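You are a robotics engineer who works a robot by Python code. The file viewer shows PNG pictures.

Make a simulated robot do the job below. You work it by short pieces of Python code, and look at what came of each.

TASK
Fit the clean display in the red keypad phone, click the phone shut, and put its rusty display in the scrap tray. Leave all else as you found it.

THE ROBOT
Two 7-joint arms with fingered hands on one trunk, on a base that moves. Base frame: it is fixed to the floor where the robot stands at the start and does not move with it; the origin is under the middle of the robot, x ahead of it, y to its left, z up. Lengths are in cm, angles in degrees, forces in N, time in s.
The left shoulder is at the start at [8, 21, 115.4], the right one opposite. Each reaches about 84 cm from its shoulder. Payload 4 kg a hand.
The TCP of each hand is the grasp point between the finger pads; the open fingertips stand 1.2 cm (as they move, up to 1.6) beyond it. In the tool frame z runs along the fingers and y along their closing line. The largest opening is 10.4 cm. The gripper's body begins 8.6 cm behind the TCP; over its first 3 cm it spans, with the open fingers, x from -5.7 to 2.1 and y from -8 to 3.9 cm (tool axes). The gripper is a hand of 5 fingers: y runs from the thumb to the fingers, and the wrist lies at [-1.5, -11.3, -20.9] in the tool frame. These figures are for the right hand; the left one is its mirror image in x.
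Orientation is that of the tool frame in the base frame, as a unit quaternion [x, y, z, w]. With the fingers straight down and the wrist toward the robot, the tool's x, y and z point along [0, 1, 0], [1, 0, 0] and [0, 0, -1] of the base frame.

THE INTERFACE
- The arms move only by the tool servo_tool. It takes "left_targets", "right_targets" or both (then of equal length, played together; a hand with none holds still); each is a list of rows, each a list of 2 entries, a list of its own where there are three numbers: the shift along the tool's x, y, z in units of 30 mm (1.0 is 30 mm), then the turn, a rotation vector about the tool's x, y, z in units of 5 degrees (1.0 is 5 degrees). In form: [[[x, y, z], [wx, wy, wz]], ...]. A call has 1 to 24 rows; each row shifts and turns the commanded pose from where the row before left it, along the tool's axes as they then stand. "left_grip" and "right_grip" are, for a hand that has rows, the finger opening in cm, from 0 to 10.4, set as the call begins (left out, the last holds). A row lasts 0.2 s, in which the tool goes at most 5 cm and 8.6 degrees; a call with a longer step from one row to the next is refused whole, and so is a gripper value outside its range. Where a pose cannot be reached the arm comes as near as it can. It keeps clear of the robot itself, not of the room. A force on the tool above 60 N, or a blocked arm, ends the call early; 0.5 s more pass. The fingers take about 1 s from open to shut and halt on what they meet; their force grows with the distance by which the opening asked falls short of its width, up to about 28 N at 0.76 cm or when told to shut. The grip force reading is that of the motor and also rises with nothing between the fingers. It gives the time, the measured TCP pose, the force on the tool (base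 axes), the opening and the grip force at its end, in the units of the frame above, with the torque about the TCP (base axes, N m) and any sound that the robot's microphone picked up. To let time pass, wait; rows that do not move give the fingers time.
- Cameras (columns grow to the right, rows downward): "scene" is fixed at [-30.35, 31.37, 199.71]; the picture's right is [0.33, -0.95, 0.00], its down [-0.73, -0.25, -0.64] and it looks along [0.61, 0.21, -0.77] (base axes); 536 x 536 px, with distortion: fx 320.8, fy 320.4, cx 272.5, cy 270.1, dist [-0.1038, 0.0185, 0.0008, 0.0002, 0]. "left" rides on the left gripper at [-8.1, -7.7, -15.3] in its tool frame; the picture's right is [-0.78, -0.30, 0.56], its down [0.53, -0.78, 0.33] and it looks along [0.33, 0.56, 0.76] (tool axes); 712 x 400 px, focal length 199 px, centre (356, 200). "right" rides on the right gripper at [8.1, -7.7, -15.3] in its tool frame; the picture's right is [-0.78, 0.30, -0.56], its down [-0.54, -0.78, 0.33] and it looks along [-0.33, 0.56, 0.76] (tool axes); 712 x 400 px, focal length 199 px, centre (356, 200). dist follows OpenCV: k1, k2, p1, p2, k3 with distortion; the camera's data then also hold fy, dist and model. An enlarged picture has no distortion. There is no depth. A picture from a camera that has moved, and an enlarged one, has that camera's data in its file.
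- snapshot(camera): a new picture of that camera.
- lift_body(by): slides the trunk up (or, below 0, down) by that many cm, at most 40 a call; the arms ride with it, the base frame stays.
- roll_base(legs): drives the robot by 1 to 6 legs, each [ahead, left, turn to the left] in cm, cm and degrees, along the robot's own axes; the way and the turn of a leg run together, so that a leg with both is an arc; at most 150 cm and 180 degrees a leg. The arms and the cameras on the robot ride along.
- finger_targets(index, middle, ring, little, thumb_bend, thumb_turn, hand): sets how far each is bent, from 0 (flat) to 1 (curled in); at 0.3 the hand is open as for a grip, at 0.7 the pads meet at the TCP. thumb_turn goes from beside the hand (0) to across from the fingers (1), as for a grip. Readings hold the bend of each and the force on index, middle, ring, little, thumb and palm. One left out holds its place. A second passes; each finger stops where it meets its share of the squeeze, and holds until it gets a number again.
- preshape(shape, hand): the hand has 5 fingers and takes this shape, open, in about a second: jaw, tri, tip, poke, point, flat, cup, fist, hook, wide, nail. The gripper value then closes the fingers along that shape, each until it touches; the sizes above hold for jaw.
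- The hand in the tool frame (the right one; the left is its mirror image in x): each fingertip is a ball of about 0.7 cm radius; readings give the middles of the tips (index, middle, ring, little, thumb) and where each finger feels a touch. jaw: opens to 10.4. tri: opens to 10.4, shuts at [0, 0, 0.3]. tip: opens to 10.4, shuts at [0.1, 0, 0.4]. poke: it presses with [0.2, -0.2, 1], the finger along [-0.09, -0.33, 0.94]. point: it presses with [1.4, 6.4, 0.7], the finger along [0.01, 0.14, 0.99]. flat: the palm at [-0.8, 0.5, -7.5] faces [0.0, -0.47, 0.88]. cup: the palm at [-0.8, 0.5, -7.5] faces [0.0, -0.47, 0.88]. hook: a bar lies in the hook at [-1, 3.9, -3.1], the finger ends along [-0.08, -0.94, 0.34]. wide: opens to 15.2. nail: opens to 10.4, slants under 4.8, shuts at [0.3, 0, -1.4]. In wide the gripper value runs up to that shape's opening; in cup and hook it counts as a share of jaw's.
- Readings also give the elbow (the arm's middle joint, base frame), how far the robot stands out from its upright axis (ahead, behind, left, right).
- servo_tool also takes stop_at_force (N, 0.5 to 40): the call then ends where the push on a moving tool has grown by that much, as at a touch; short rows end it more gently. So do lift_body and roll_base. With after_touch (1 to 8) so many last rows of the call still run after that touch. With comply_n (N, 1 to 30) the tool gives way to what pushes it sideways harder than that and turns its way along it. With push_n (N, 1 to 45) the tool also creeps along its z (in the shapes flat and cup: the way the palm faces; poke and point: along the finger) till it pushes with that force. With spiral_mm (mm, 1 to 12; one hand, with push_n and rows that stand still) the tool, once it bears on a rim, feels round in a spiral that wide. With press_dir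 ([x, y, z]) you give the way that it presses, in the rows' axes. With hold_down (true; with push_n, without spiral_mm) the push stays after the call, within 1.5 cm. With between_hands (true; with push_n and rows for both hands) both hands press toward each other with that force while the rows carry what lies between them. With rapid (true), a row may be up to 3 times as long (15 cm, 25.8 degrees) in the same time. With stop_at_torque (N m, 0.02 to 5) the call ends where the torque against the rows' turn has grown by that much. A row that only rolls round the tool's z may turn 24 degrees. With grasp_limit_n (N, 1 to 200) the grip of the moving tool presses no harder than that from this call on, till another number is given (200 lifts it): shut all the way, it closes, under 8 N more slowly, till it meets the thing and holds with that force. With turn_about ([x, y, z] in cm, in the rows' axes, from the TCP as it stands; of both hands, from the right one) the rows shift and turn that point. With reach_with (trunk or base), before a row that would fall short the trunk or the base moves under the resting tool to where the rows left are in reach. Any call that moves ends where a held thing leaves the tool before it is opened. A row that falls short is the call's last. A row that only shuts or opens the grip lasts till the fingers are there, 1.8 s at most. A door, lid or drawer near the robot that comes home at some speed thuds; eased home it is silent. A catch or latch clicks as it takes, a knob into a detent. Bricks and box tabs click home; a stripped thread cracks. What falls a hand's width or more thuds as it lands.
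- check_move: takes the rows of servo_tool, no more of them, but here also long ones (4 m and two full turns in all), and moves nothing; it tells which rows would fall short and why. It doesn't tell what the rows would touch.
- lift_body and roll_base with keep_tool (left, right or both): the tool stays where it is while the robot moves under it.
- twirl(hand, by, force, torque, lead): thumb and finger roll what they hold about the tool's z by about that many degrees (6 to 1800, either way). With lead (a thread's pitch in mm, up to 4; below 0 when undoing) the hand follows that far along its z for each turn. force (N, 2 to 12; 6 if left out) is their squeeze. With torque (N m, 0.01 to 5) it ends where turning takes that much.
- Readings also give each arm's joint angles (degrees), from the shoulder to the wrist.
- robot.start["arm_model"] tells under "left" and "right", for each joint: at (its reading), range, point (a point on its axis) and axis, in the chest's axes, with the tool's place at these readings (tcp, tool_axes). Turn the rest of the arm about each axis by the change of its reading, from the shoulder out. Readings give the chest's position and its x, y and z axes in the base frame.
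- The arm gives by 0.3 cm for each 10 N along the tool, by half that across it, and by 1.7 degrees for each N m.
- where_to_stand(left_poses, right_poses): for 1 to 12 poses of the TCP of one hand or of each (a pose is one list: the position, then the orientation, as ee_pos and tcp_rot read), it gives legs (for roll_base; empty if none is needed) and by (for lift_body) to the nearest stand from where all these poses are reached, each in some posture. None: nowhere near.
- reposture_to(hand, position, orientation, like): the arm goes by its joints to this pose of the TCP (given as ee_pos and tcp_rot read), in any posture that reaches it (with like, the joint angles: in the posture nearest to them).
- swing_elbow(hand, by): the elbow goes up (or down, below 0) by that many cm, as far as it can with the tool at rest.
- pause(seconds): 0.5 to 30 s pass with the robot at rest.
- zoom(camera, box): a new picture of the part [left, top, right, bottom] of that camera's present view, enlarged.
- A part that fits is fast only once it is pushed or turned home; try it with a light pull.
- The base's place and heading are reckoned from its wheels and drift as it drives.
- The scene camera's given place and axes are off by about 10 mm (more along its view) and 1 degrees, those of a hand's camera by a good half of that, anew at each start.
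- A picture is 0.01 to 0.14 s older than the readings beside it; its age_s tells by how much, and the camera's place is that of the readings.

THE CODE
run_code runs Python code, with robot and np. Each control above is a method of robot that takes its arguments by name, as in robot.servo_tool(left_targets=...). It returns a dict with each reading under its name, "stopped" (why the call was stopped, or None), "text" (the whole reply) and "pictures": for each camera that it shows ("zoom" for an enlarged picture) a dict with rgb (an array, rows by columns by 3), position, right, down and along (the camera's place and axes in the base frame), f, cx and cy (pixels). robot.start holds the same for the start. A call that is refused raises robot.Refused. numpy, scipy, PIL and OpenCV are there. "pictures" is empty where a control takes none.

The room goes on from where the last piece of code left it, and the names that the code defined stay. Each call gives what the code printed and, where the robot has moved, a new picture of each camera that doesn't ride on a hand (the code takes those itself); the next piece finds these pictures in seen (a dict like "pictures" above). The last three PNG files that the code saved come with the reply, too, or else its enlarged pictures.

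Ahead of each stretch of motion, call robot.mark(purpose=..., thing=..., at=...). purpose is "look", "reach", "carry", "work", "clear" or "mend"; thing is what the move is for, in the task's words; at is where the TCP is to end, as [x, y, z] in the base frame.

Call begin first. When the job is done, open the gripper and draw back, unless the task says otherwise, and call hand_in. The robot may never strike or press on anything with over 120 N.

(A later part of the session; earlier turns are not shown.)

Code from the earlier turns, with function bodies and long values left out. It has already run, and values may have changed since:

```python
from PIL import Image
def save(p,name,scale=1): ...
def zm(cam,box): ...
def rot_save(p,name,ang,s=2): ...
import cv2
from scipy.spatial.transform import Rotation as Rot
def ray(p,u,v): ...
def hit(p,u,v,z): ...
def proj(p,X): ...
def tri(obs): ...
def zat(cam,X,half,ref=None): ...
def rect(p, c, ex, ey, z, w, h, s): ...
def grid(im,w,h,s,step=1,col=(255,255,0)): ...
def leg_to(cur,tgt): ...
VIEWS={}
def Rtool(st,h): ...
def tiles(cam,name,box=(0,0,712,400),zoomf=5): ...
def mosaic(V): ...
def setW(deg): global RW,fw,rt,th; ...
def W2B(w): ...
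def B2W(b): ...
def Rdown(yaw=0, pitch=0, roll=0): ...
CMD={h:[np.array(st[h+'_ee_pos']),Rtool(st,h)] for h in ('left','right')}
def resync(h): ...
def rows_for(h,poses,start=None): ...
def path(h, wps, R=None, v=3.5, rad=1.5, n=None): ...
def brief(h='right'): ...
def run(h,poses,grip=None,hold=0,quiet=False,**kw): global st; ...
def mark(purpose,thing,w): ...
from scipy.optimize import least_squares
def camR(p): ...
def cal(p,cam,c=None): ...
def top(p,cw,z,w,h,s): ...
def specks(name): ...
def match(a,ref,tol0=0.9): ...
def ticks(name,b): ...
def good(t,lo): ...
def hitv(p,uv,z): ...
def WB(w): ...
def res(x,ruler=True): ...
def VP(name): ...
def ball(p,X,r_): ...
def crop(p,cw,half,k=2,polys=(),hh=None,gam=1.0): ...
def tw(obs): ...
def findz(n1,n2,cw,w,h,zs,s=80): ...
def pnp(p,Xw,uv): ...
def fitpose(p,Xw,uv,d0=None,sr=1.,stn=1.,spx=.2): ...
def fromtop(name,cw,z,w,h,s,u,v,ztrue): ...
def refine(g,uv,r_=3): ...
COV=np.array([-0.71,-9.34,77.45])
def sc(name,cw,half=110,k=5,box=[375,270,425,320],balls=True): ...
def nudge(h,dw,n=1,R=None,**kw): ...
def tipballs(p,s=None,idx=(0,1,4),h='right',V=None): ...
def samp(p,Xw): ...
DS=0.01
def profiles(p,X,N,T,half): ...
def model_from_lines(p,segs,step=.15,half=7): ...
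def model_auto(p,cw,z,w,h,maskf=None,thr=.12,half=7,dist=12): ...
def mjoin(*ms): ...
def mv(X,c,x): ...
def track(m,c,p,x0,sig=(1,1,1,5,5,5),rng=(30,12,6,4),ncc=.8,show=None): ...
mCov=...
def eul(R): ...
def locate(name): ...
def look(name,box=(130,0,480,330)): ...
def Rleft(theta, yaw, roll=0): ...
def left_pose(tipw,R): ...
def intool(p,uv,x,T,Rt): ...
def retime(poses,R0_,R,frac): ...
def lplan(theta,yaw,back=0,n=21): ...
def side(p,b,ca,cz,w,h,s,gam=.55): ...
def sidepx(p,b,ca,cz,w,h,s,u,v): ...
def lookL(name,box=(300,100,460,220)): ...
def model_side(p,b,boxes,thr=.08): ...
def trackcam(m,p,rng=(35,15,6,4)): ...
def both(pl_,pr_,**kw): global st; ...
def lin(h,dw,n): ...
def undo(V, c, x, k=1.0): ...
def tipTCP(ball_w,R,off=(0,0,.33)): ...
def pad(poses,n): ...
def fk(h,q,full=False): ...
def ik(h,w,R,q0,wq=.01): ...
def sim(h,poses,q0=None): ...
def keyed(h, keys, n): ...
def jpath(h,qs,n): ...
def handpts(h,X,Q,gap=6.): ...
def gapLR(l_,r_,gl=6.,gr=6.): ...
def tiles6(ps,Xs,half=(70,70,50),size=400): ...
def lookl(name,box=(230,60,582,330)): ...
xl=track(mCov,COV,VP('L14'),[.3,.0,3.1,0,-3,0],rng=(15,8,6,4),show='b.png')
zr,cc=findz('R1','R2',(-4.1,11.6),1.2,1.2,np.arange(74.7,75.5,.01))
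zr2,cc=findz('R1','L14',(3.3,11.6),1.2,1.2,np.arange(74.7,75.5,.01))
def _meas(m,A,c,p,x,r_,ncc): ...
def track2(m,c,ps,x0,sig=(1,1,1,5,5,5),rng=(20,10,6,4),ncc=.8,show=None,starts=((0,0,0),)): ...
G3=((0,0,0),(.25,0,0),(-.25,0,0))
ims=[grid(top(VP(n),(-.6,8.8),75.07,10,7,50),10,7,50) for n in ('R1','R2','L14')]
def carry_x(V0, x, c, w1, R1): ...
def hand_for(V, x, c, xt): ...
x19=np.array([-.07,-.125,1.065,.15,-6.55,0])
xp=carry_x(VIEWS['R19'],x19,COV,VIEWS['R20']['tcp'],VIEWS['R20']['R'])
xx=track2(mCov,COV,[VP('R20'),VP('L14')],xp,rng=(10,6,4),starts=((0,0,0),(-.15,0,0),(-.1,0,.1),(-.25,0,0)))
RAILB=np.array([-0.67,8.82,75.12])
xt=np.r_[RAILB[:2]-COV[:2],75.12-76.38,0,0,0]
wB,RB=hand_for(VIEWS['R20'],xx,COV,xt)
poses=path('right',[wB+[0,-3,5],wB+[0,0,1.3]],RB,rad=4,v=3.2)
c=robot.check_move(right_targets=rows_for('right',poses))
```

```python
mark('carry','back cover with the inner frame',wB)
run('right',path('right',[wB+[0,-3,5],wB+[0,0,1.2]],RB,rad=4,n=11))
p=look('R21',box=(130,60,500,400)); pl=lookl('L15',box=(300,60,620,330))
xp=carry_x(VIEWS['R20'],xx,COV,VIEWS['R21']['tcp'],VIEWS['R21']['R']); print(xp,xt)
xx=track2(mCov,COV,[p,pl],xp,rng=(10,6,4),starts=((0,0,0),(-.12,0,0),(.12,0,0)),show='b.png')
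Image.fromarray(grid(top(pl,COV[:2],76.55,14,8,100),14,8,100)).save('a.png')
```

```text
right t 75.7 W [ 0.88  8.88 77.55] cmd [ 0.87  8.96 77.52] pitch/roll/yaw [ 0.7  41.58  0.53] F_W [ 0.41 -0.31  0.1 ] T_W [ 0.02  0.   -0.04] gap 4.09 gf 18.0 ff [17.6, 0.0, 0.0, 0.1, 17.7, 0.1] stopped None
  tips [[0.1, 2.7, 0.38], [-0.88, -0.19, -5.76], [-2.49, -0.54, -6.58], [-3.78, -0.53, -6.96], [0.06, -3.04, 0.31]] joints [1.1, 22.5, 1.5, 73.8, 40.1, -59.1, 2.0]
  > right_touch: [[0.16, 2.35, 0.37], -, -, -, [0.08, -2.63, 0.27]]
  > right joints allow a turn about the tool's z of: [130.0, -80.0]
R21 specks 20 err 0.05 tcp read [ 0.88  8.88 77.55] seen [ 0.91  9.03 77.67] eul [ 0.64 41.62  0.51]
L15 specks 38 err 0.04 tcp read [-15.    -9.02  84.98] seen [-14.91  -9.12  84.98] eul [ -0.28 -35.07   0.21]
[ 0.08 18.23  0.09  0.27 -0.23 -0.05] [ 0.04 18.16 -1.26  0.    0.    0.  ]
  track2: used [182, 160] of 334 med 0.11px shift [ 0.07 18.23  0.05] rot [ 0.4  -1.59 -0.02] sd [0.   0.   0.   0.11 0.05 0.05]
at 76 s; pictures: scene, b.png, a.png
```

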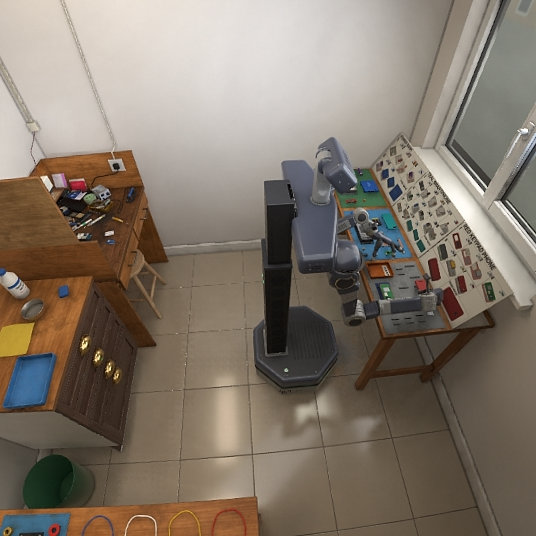

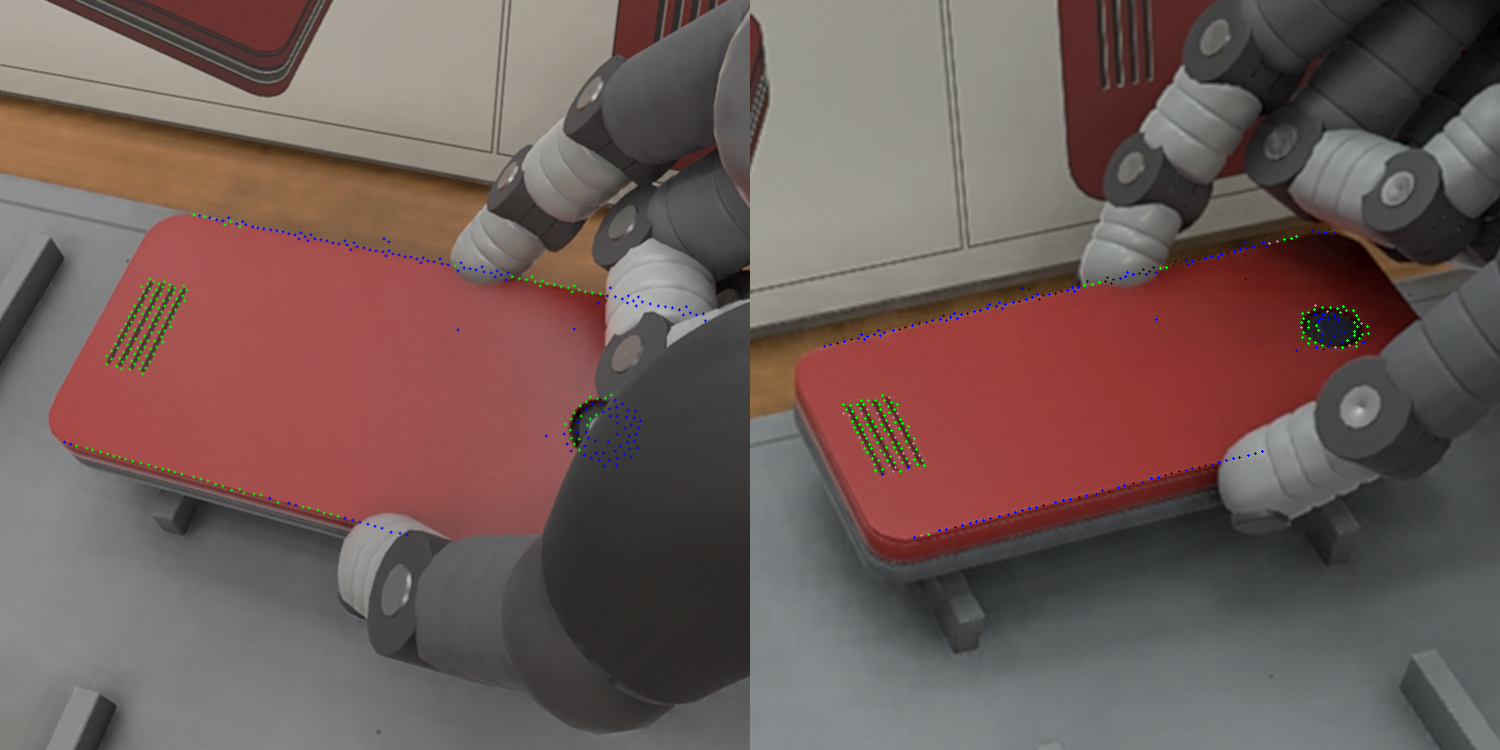

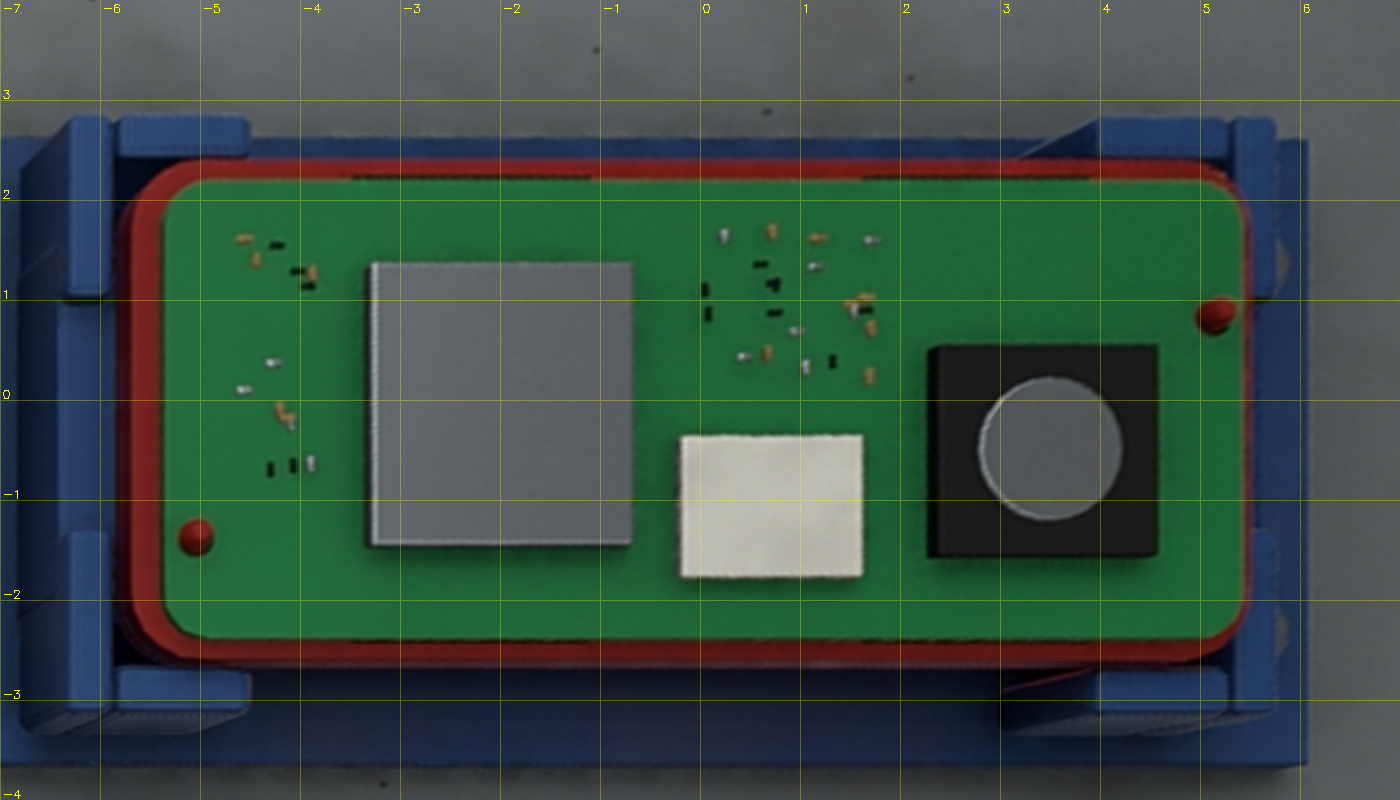

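```python
def to_seen(h,V,w,R):
    # command that shifts the tool from where it is seen to (w,R)
    return B2W(CMD[h][0])+(np.array(w)-V['tcp']), R@V['R'].T@CMD[h][1]
w,R=to_seen('right',VIEWS['R21'],*hand_for(VIEWS['R21'],xx,COV,xt)); print(w,eul(R))
poses=[(W2B(w+[0,0,dz]),R) for dz in (.7,.35,.15,0,-.15,-.3)]
mark('carry','back cover with the inner frame',w)
run('right',poses,stop_at_force=2.5)
p=look('R22',box=(130,60,500,400)); pl=lookl('L16',box=(300,60,620,330))
xp=carry_x(VIEWS['R21'],xx,COV,VIEWS['R22']['tcp'],VIEWS['R22']['R']); print(xp,xt)
xx=track2(mCov,COV,[p,pl],xp,rng=(10,6,4),starts=((0,0,0),(-.12,0,0),(.12,0,0)),show='b.png')
```

```text
[ 0.84  8.9  76.16] [-0.26 43.44 -0.02]
right t 77.3 W [ 0.8   8.9  76.31] cmd [ 0.8   8.9  76.31] pitch/roll/yaw [-0.2  43.53 -0.01] F_W [ 1.03  0.06 -0.9 ] T_W [ 0.02 -0.03  0.  ] gap 4.09 gf 18.5 ff [17.8, 0.1, 0.0, 0.0, 17.7, 0.1] stopped stopped in row 5 (right hand): the force on the tool changed by as much as was asked; the commanded pose now lies on the row's line, as far along as the tool got
  tips [[0.1, 2.7, 0.38], [-0.88, -0.19, -5.76], [-2.49, -0.54, -6.58], [-3.78, -0.53, -6.96], [0.06, -3.04, 0.31]] joints [1.3, 22.5, 2.1, 70.7, 42.9, -57.7, -0.3]
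  > right_touch: [[0.08, 2.26, 0.31], -, -, -, [0.09, -2.72, 0.28]]
  > right joints allow a turn about the tool's z of: [130.0, -70.0]
  > stopped in row 5 (right hand): the force on the tool changed by as much as was asked; the commanded pose now lies on the row's line, as far along as the tool got
R22 specks 20 err 0.06 tcp read [ 0.8   8.9  76.31] seen [ 0.83  9.03 76.4 ] eul [-0.26 43.44 -0.12]
L16 specks 38 err 0.04 tcp read [-15.    -9.02  84.98] seen [-14.9   -9.13  84.98] eul [ -0.28 -35.05   0.2 ]
[-0.   18.23 -1.17 -0.27  0.23 -0.05] [ 0.04 18.16 -1.26  0.    0.    0.  ]
  track2: used [223, 166] of 334 med 0.12px shift [-0.01 18.23 -1.16] rot [-0.19  0.08 -0.2 ] sd [0.   0.   0.   0.07 0.06 0.05]
at 77 s; pictures: scene, b.png
```

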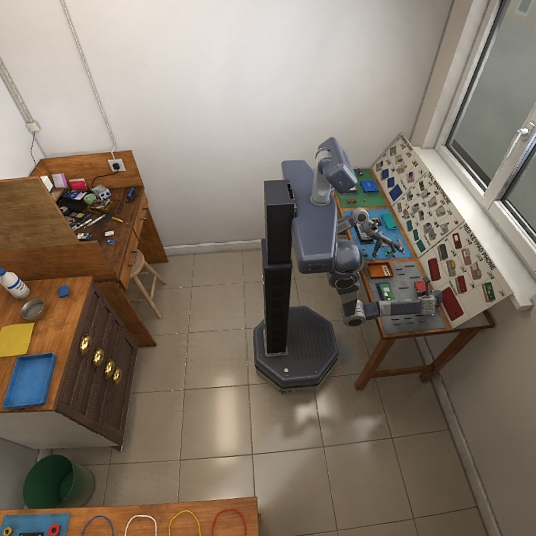

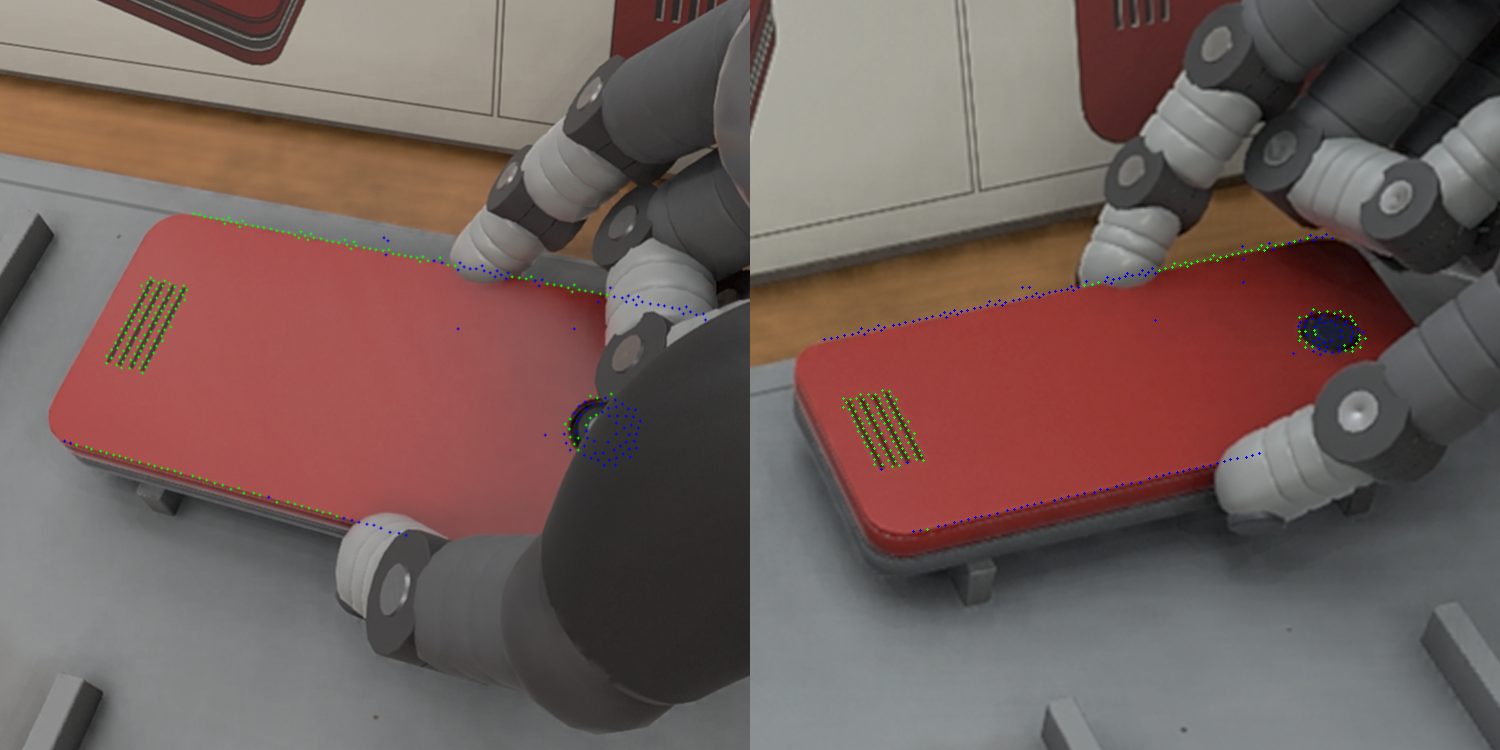

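```python
w0=B2W(CMD['right'][0])
mark('clear','back cover with the inner frame',w0+[2.2,-1,4.5])
nudge('right',[0,-0.04,-.1],grip=6.3,hold=2,quiet=True)
run('right',path('right',[w0+[1.0,0,1.6],w0+[1.8,-1.5,5.2]],Rdown(roll=33),n=4),quiet=True)
st=robot.preshape(shape='nail',hand='right'); brief()
wP=np.array([-0.5,-9.35,79.3])
mark('reach','circuit board of the red keypad phone',wP)
run('right',path('right',[[0,-7.5,82],wP],Rdown(),rad=3,n=9),grip=4.2)
p=look('R23',box=(130,60,480,330)); pl=lookl('L17',box=(300,60,620,330))
xU=track2(mCov,COV,[p,pl],xx+[0,0,-.1,0,0,0],rng=(10,6,4),starts=G3)
save(crop(p,[-.5,-9.4,78],330,1.8,tipballs(p,idx=(0,4),V=VIEWS['R23']),hh=300,gam=.7),'a.png')
save(crop(pl,[-.5,-9.4,78.5],240,2.6,tipballs(pl,idx=(0,4),V=VIEWS['R23']),hh=200,gam=.7),'b.png')
save(sc('S9',[0,-10,78.4],k=4,half=130),'c.png')
```

```text
right t 81.3 W [ 2.54  7.45 81.45] cmd [ 2.6   7.4  81.51] pitch/roll/yaw [-0.02 33.01 -0.16] F_W [0.67 0.23 0.6 ] T_W [ 0.03 -0.03  0.  ] gap 9.87 gf 0.0 ff [0.0, 0.0, 0.1, 0.0, 0.0, 0.0] stopped None
  tips [[-0.01, 5.86, 0.26], [-0.91, -0.42, -4.72], [-2.54, -0.67, -5.51], [-3.64, -0.84, -6.23], [0.07, -5.93, 0.21]] joints [1.5, 23.1, -0.5, 85.0, 28.6, -69.0, 9.6]
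right t 83.5 W [-0.69 -9.34 79.22] cmd [-0.5  -9.35 79.3 ] pitch/roll/yaw [ 0.09 -0.14  0.07] F_W [ 0.09  0.18 -0.4 ] T_W [ 0.04  0.05 -0.02] gap 4.2 gf 0.1 ff [0.0, 0.0, 0.0, 0.1, 0.0, 0.0] stopped None
  tips [[0.15, 2.87, -1.38], [-0.91, -0.42, -4.72], [-2.43, -0.7, -5.61], [-3.65, -0.88, -6.08], [0.13, -2.86, -1.52]] joints [-15.4, 1.4, -17.6, 114.0, -19.0, -83.3, 29.8]
  > right joints allow a turn about the tool's z of: [50.0, -240.0]
R23 specks 26 err 0.04 tcp read [-0.69 -9.34 79.22] seen [-0.6  -9.39 79.16] eul [ 0.14 -0.03 -0.1 ]
L17 specks 31 err 0.04 tcp read [-15.01  -9.01  85.02] seen [-14.93  -9.12  84.98] eul [ -0.28 -35.06   0.21]
  track2: used [212, 188] of 334 med 0.12px shift [-0.05 18.22 -1.17] rot [-0.33 -0.05  0.46] sd [0.   0.01 0.01 0.09 0.05 0.08]
at 83 s; pictures: scene, a.png, b.png, c.png
```

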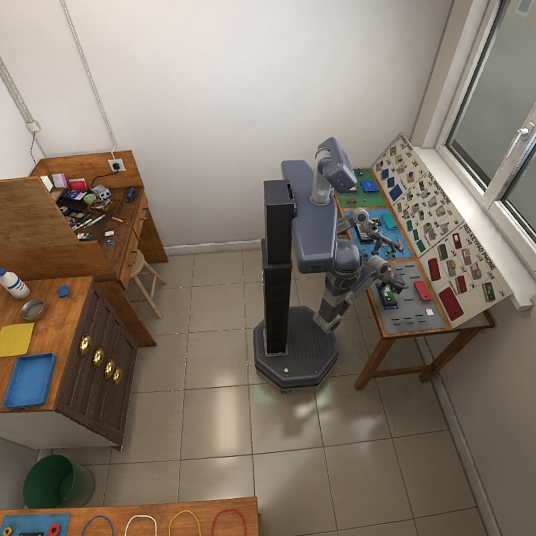

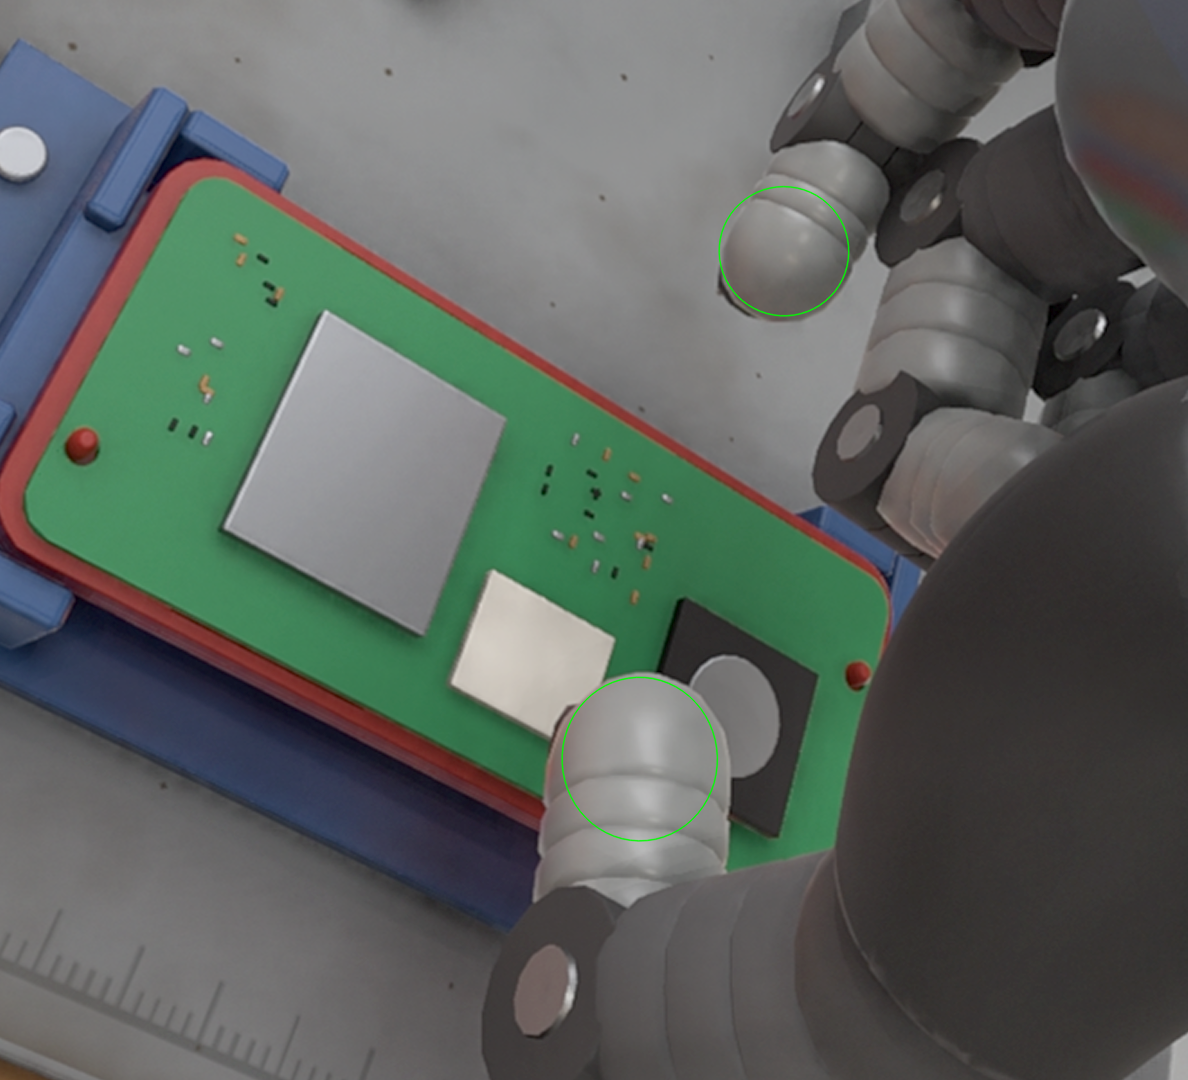

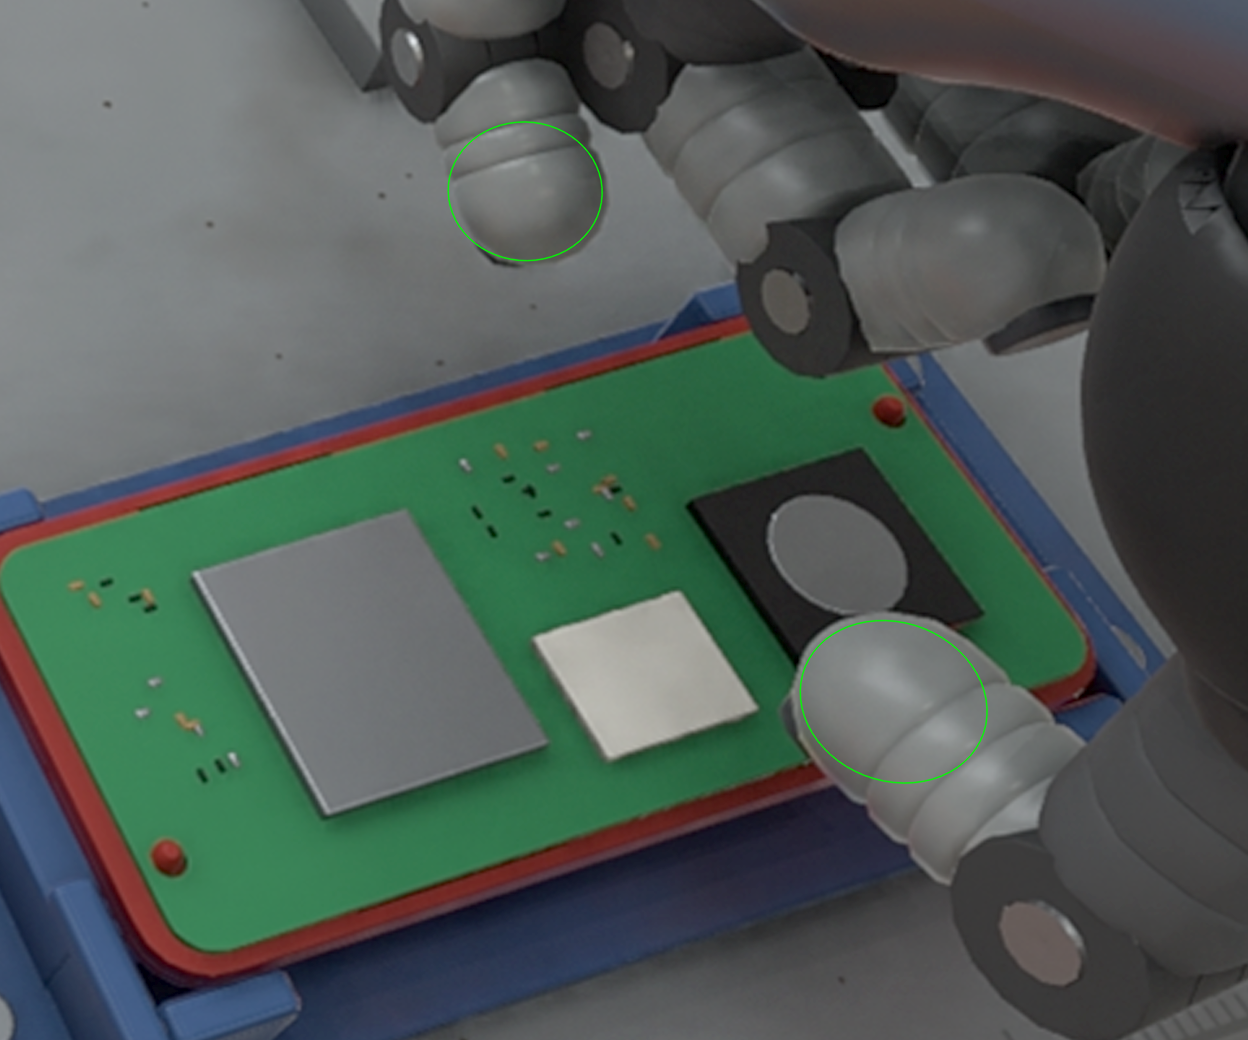

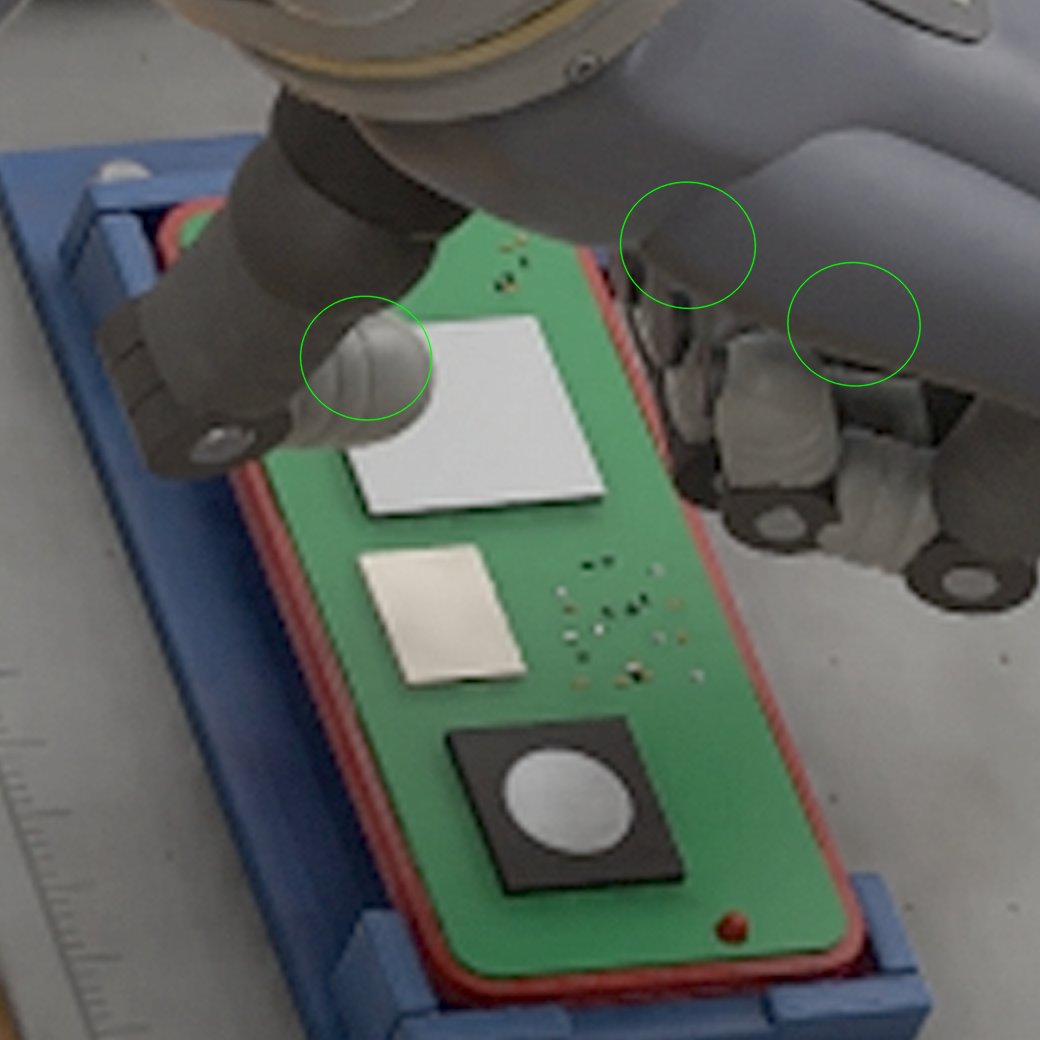

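```python
for nm,cw,w_,h_ in (('smd L',(-5,-8.6),1.2,2.0),('smd mid',(0.2,-8.3),2,1.4),('shield',(-2.7,-8.2),2,.6),('speaker',(2.5,-9.0),1.4,.8),('white',(-.2,-9.8),1.2,.5)):
    print(nm,findz('R23','L15',cw,w_,h_,np.arange(76.2,77.0,.01)))
zP=76.5
a=grid(top(VP('R23'),COV[:2],zP,13,6,110),13,6,110,.5); b=grid(top(VP('L15'),COV[:2],zP,13,6,110),13,6,110,.5)
Image.fromarray(np.vstack([a,b])).save('a.png')
V=VIEWS['R23']; tp=[W2B(V['tcp'])+V['R']@np.array(st['right_fingertips'][i]) for i in (0,4)]
im,QQ=tiles6([p,pl,VP('S9')],tp,size=480); Image.fromarray(im).save('b.png'); print(B2W(np.array(tp)))
```

```text
smd L (np.float64(76.50000000000016), np.float64(0.9621880622880756))
smd mid (np.float64(76.50000000000016), np.float64(0.9623184926368328))
shield (np.float64(76.64000000000023), np.float64(0.9891114375719896))
speaker (np.float64(76.67000000000024), np.float64(0.981821084182635))
white (np.float64(76.60000000000021), np.float64(0.9872769551098666))
[[ -0.75  -6.52  80.54]
 [ -0.74 -12.25  80.67]]
at 83 s; pictures: a.png, b.png
```

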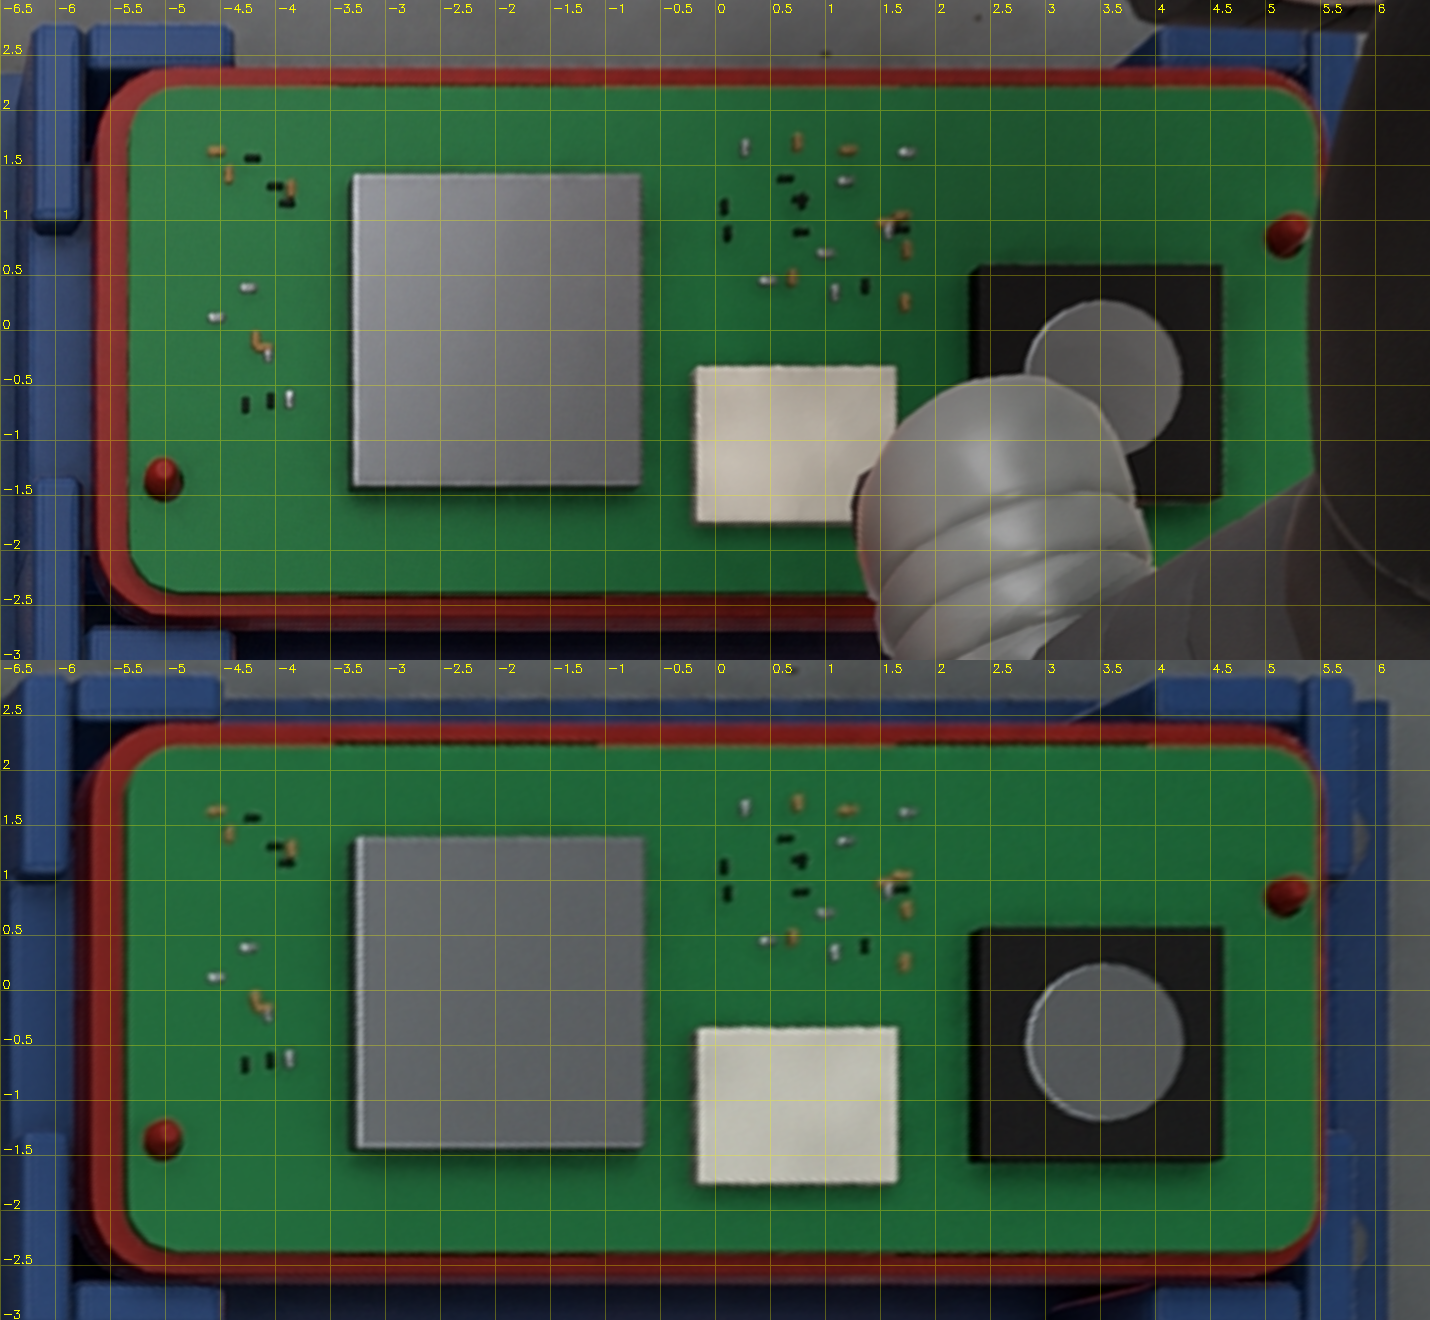

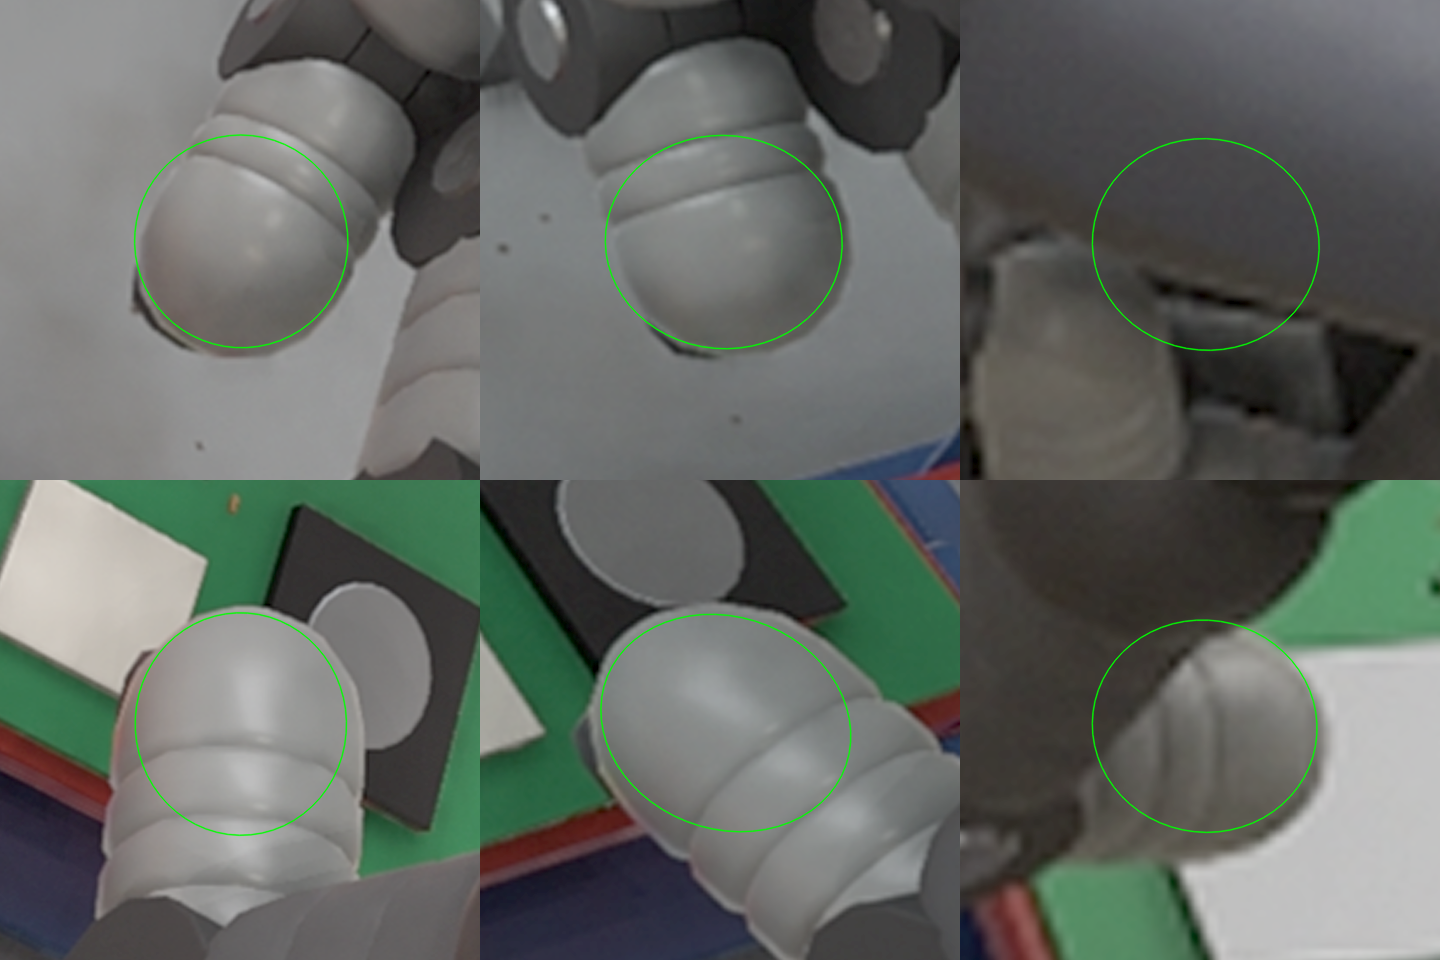

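```python
V=VIEWS['R23']; T=W2B(V['tcp']); Rv=V['R']; tl=lambda X:Rv.T@(X-T)
qa=crop(p,[-.5,-9.4,78],330,1.8,hh=300); qb=crop(pl,[-.5,-9.4,78.5],240,2.6,hh=200)
for nm,u1,u2 in (('thumb IP',(545,990),(1040,943)),('idx DIP',(806,95),(406,57)),('mid DIP',(860,432),(786,301)),('mid PIP',(925,198),(608,55))):
    X,r_=tri([(qa,*u1),(qb,*u2)]); print(nm,tl(X),r_)
X,r_=tri([(QQ[0][0],245,249),(QQ[0][1],252,249)]); print('idx ball',tl(X),r_)
X,r_=tri([(QQ[1][0],238,246),(QQ[1][1],243,246),(QQ[1][2],245,258)]); print('thumb ball',tl(X),r_)
for nm,q_,uv,x_ in (('idx nail R',QQ[0][0],(133,305),.55),('idx nail L',QQ[0][1],(198,352),.55),('th nail R',QQ[1][0],(143,171),.58),('th nail L',QQ[1][1],(95,255),.58)):
    print(nm,[intool(q_,uv,x_+d,T,Rv) for d in (-.08,0,.08)])
X,r_=tri([(QQ[0][0],133,305),(QQ[0][1],198,352)]); print('idx nail corner',tl(X),r_)
X,r_=tri([(QQ[1][0],143,171),(QQ[1][1],95,255)]); print('th nail corner',tl(X),r_)
z1=zat('right',T+Rv@[.15,2.6,-.9],25); z2=zat('right',T+Rv@[.15,-2.6,-.9],25)
Image.fromarray((255*(np.vstack([z1['rgb'],z2['rgb']])/255.)**.6).astype(np.uint8)).save('a.png')
```

```text
thumb IP [ 0.64 -5.08 -2.01] [0.01 0.01]
idx DIP [ 0.75  4.43 -1.88] [0.01 0.01]
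mid DIP [-0.25  0.37 -3.04] [0.01 0.01]
mid PIP [-0.37  3.3  -2.94] [0.01 0.01]
idx ball [ 0.15  2.78 -1.44] [0.01 0.01]
thumb ball [ 0.09 -2.86 -1.44] [0.   0.01 0.01]
idx nail R [array([ 0.47,  2.34, -0.83]), array([ 0.55,  2.24, -0.98]), array([ 0.63,  2.14, -1.13])]
idx nail L [array([ 0.47,  2.46, -0.78]), array([ 0.55,  2.42, -0.89]), array([ 0.63,  2.37, -1.01])]
th nail R [array([ 0.5 , -2.43, -0.59]), array([ 0.58, -2.48, -0.75]), array([ 0.66, -2.53, -0.9 ])]
th nail L [array([ 0.5 , -2.47, -0.62]), array([ 0.58, -2.49, -0.74]), array([ 0.66, -2.52, -0.86])]
idx nail corner [ 0.28  2.58 -0.49] [0.01 0.01]
th nail corner [ 0.6  -2.5  -0.78] [0.01 0.01]
at 83 s; pictures: a.png
```

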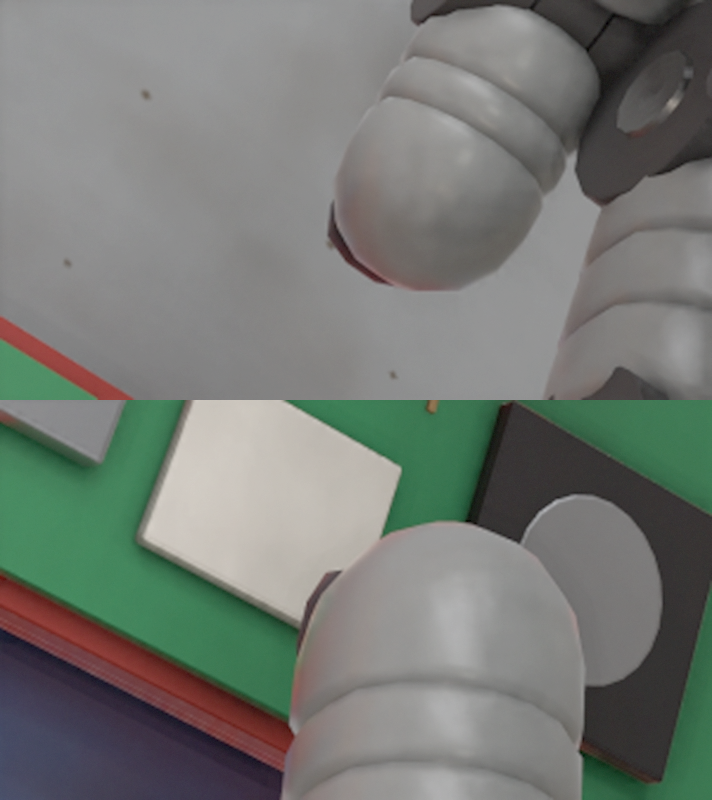

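```python
PCB=np.array([-0.67,-9.42,76.49])
p23=VP('R23'); pL15=VP('L15')
def pcb_model(p,pin=False):
    inb=lambda w,a0,a1,b0,b1:(a0<w[0]-COV[0]<a1 and b0<w[1]-COV[1]<b1)
    m1=model_auto(p,COV[:2],76.50,11,4.6,maskf=lambda w:inb(w,-4.8,-3.6,-.9,1.9) or inb(w,-.1,2,0,1.9),thr=.07,dist=8)
    m2=model_auto(p,COV[:2],76.64,11,4.6,maskf=lambda w:inb(w,-3.15,-.55,1.25,1.5) or inb(w,-.85,-.55,-1.3,1.4),thr=.07)
    m3=model_auto(p,COV[:2],76.60,11,4.6,maskf=lambda w:inb(w,-.3,1.8,-1.9,-.2),thr=.07)
    m4=model_auto(p,COV[:2],76.67,11,4.6,maskf=lambda w:inb(w,2.5,4.75,-1.4,.7),thr=.07)
    return mjoin(m1,m2,m3,m4)
mPCB=pcb_model(pL15); print(len(mPCB['X']))
x0=track2(mPCB,PCB,[VP('R23'),VP('L17')],np.zeros(6),rng=(8,5,4))
wg=np.array([-0.38,-9.38,75.74])
w,R=to_seen('right',VIEWS['R23'],wg+[0,0,.55],Rdown())
mark('reach','circuit board of the red keypad phone',wg)
run('right',path('right',[w],R,n=4))
p=look('R24')
save(crop(p,[-.5,-9.4,76.6],220,2.6,tipballs(p,idx=(0,4),V=VIEWS['R24']),hh=230,gam=.7),'a.png')
```

```text
576
  track2: used [534, 567] of 576 med 0.14px shift [-0. -0.  0.] rot [-0.05  0.04 -0.  ] sd [0.   0.   0.   0.07 0.04 0.02]
right t 84.7 W [-0.44 -9.28 76.27] cmd [-0.28 -9.34 76.43] pitch/roll/yaw [ 0.    0.   -0.16] F_W [ 0.72 -0.12  0.2 ] T_W [-0.01  0.    0.02] gap 4.2 gf 0.0 ff [0.1, 0.0, 0.1, 0.1, 0.1, 0.0] stopped None
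  tips [[0.15, 2.87, -1.38], [-0.91, -0.42, -4.72], [-2.43, -0.7, -5.61], [-3.65, -0.88, -6.08], [0.13, -2.86, -1.52]] joints [-14.8, -1.7, -17.0, 110.6, -19.5, -76.8, 30.5]
  > right joints allow a turn about the tool's z of: [60.0, -240.0]
R24 specks 23 err 0.06 tcp read [-0.44 -9.28 76.27] seen [-0.33 -9.3  76.32] eul [ 0.18 -0.01 -0.13]
at 85 s; pictures: scene, a.png
```

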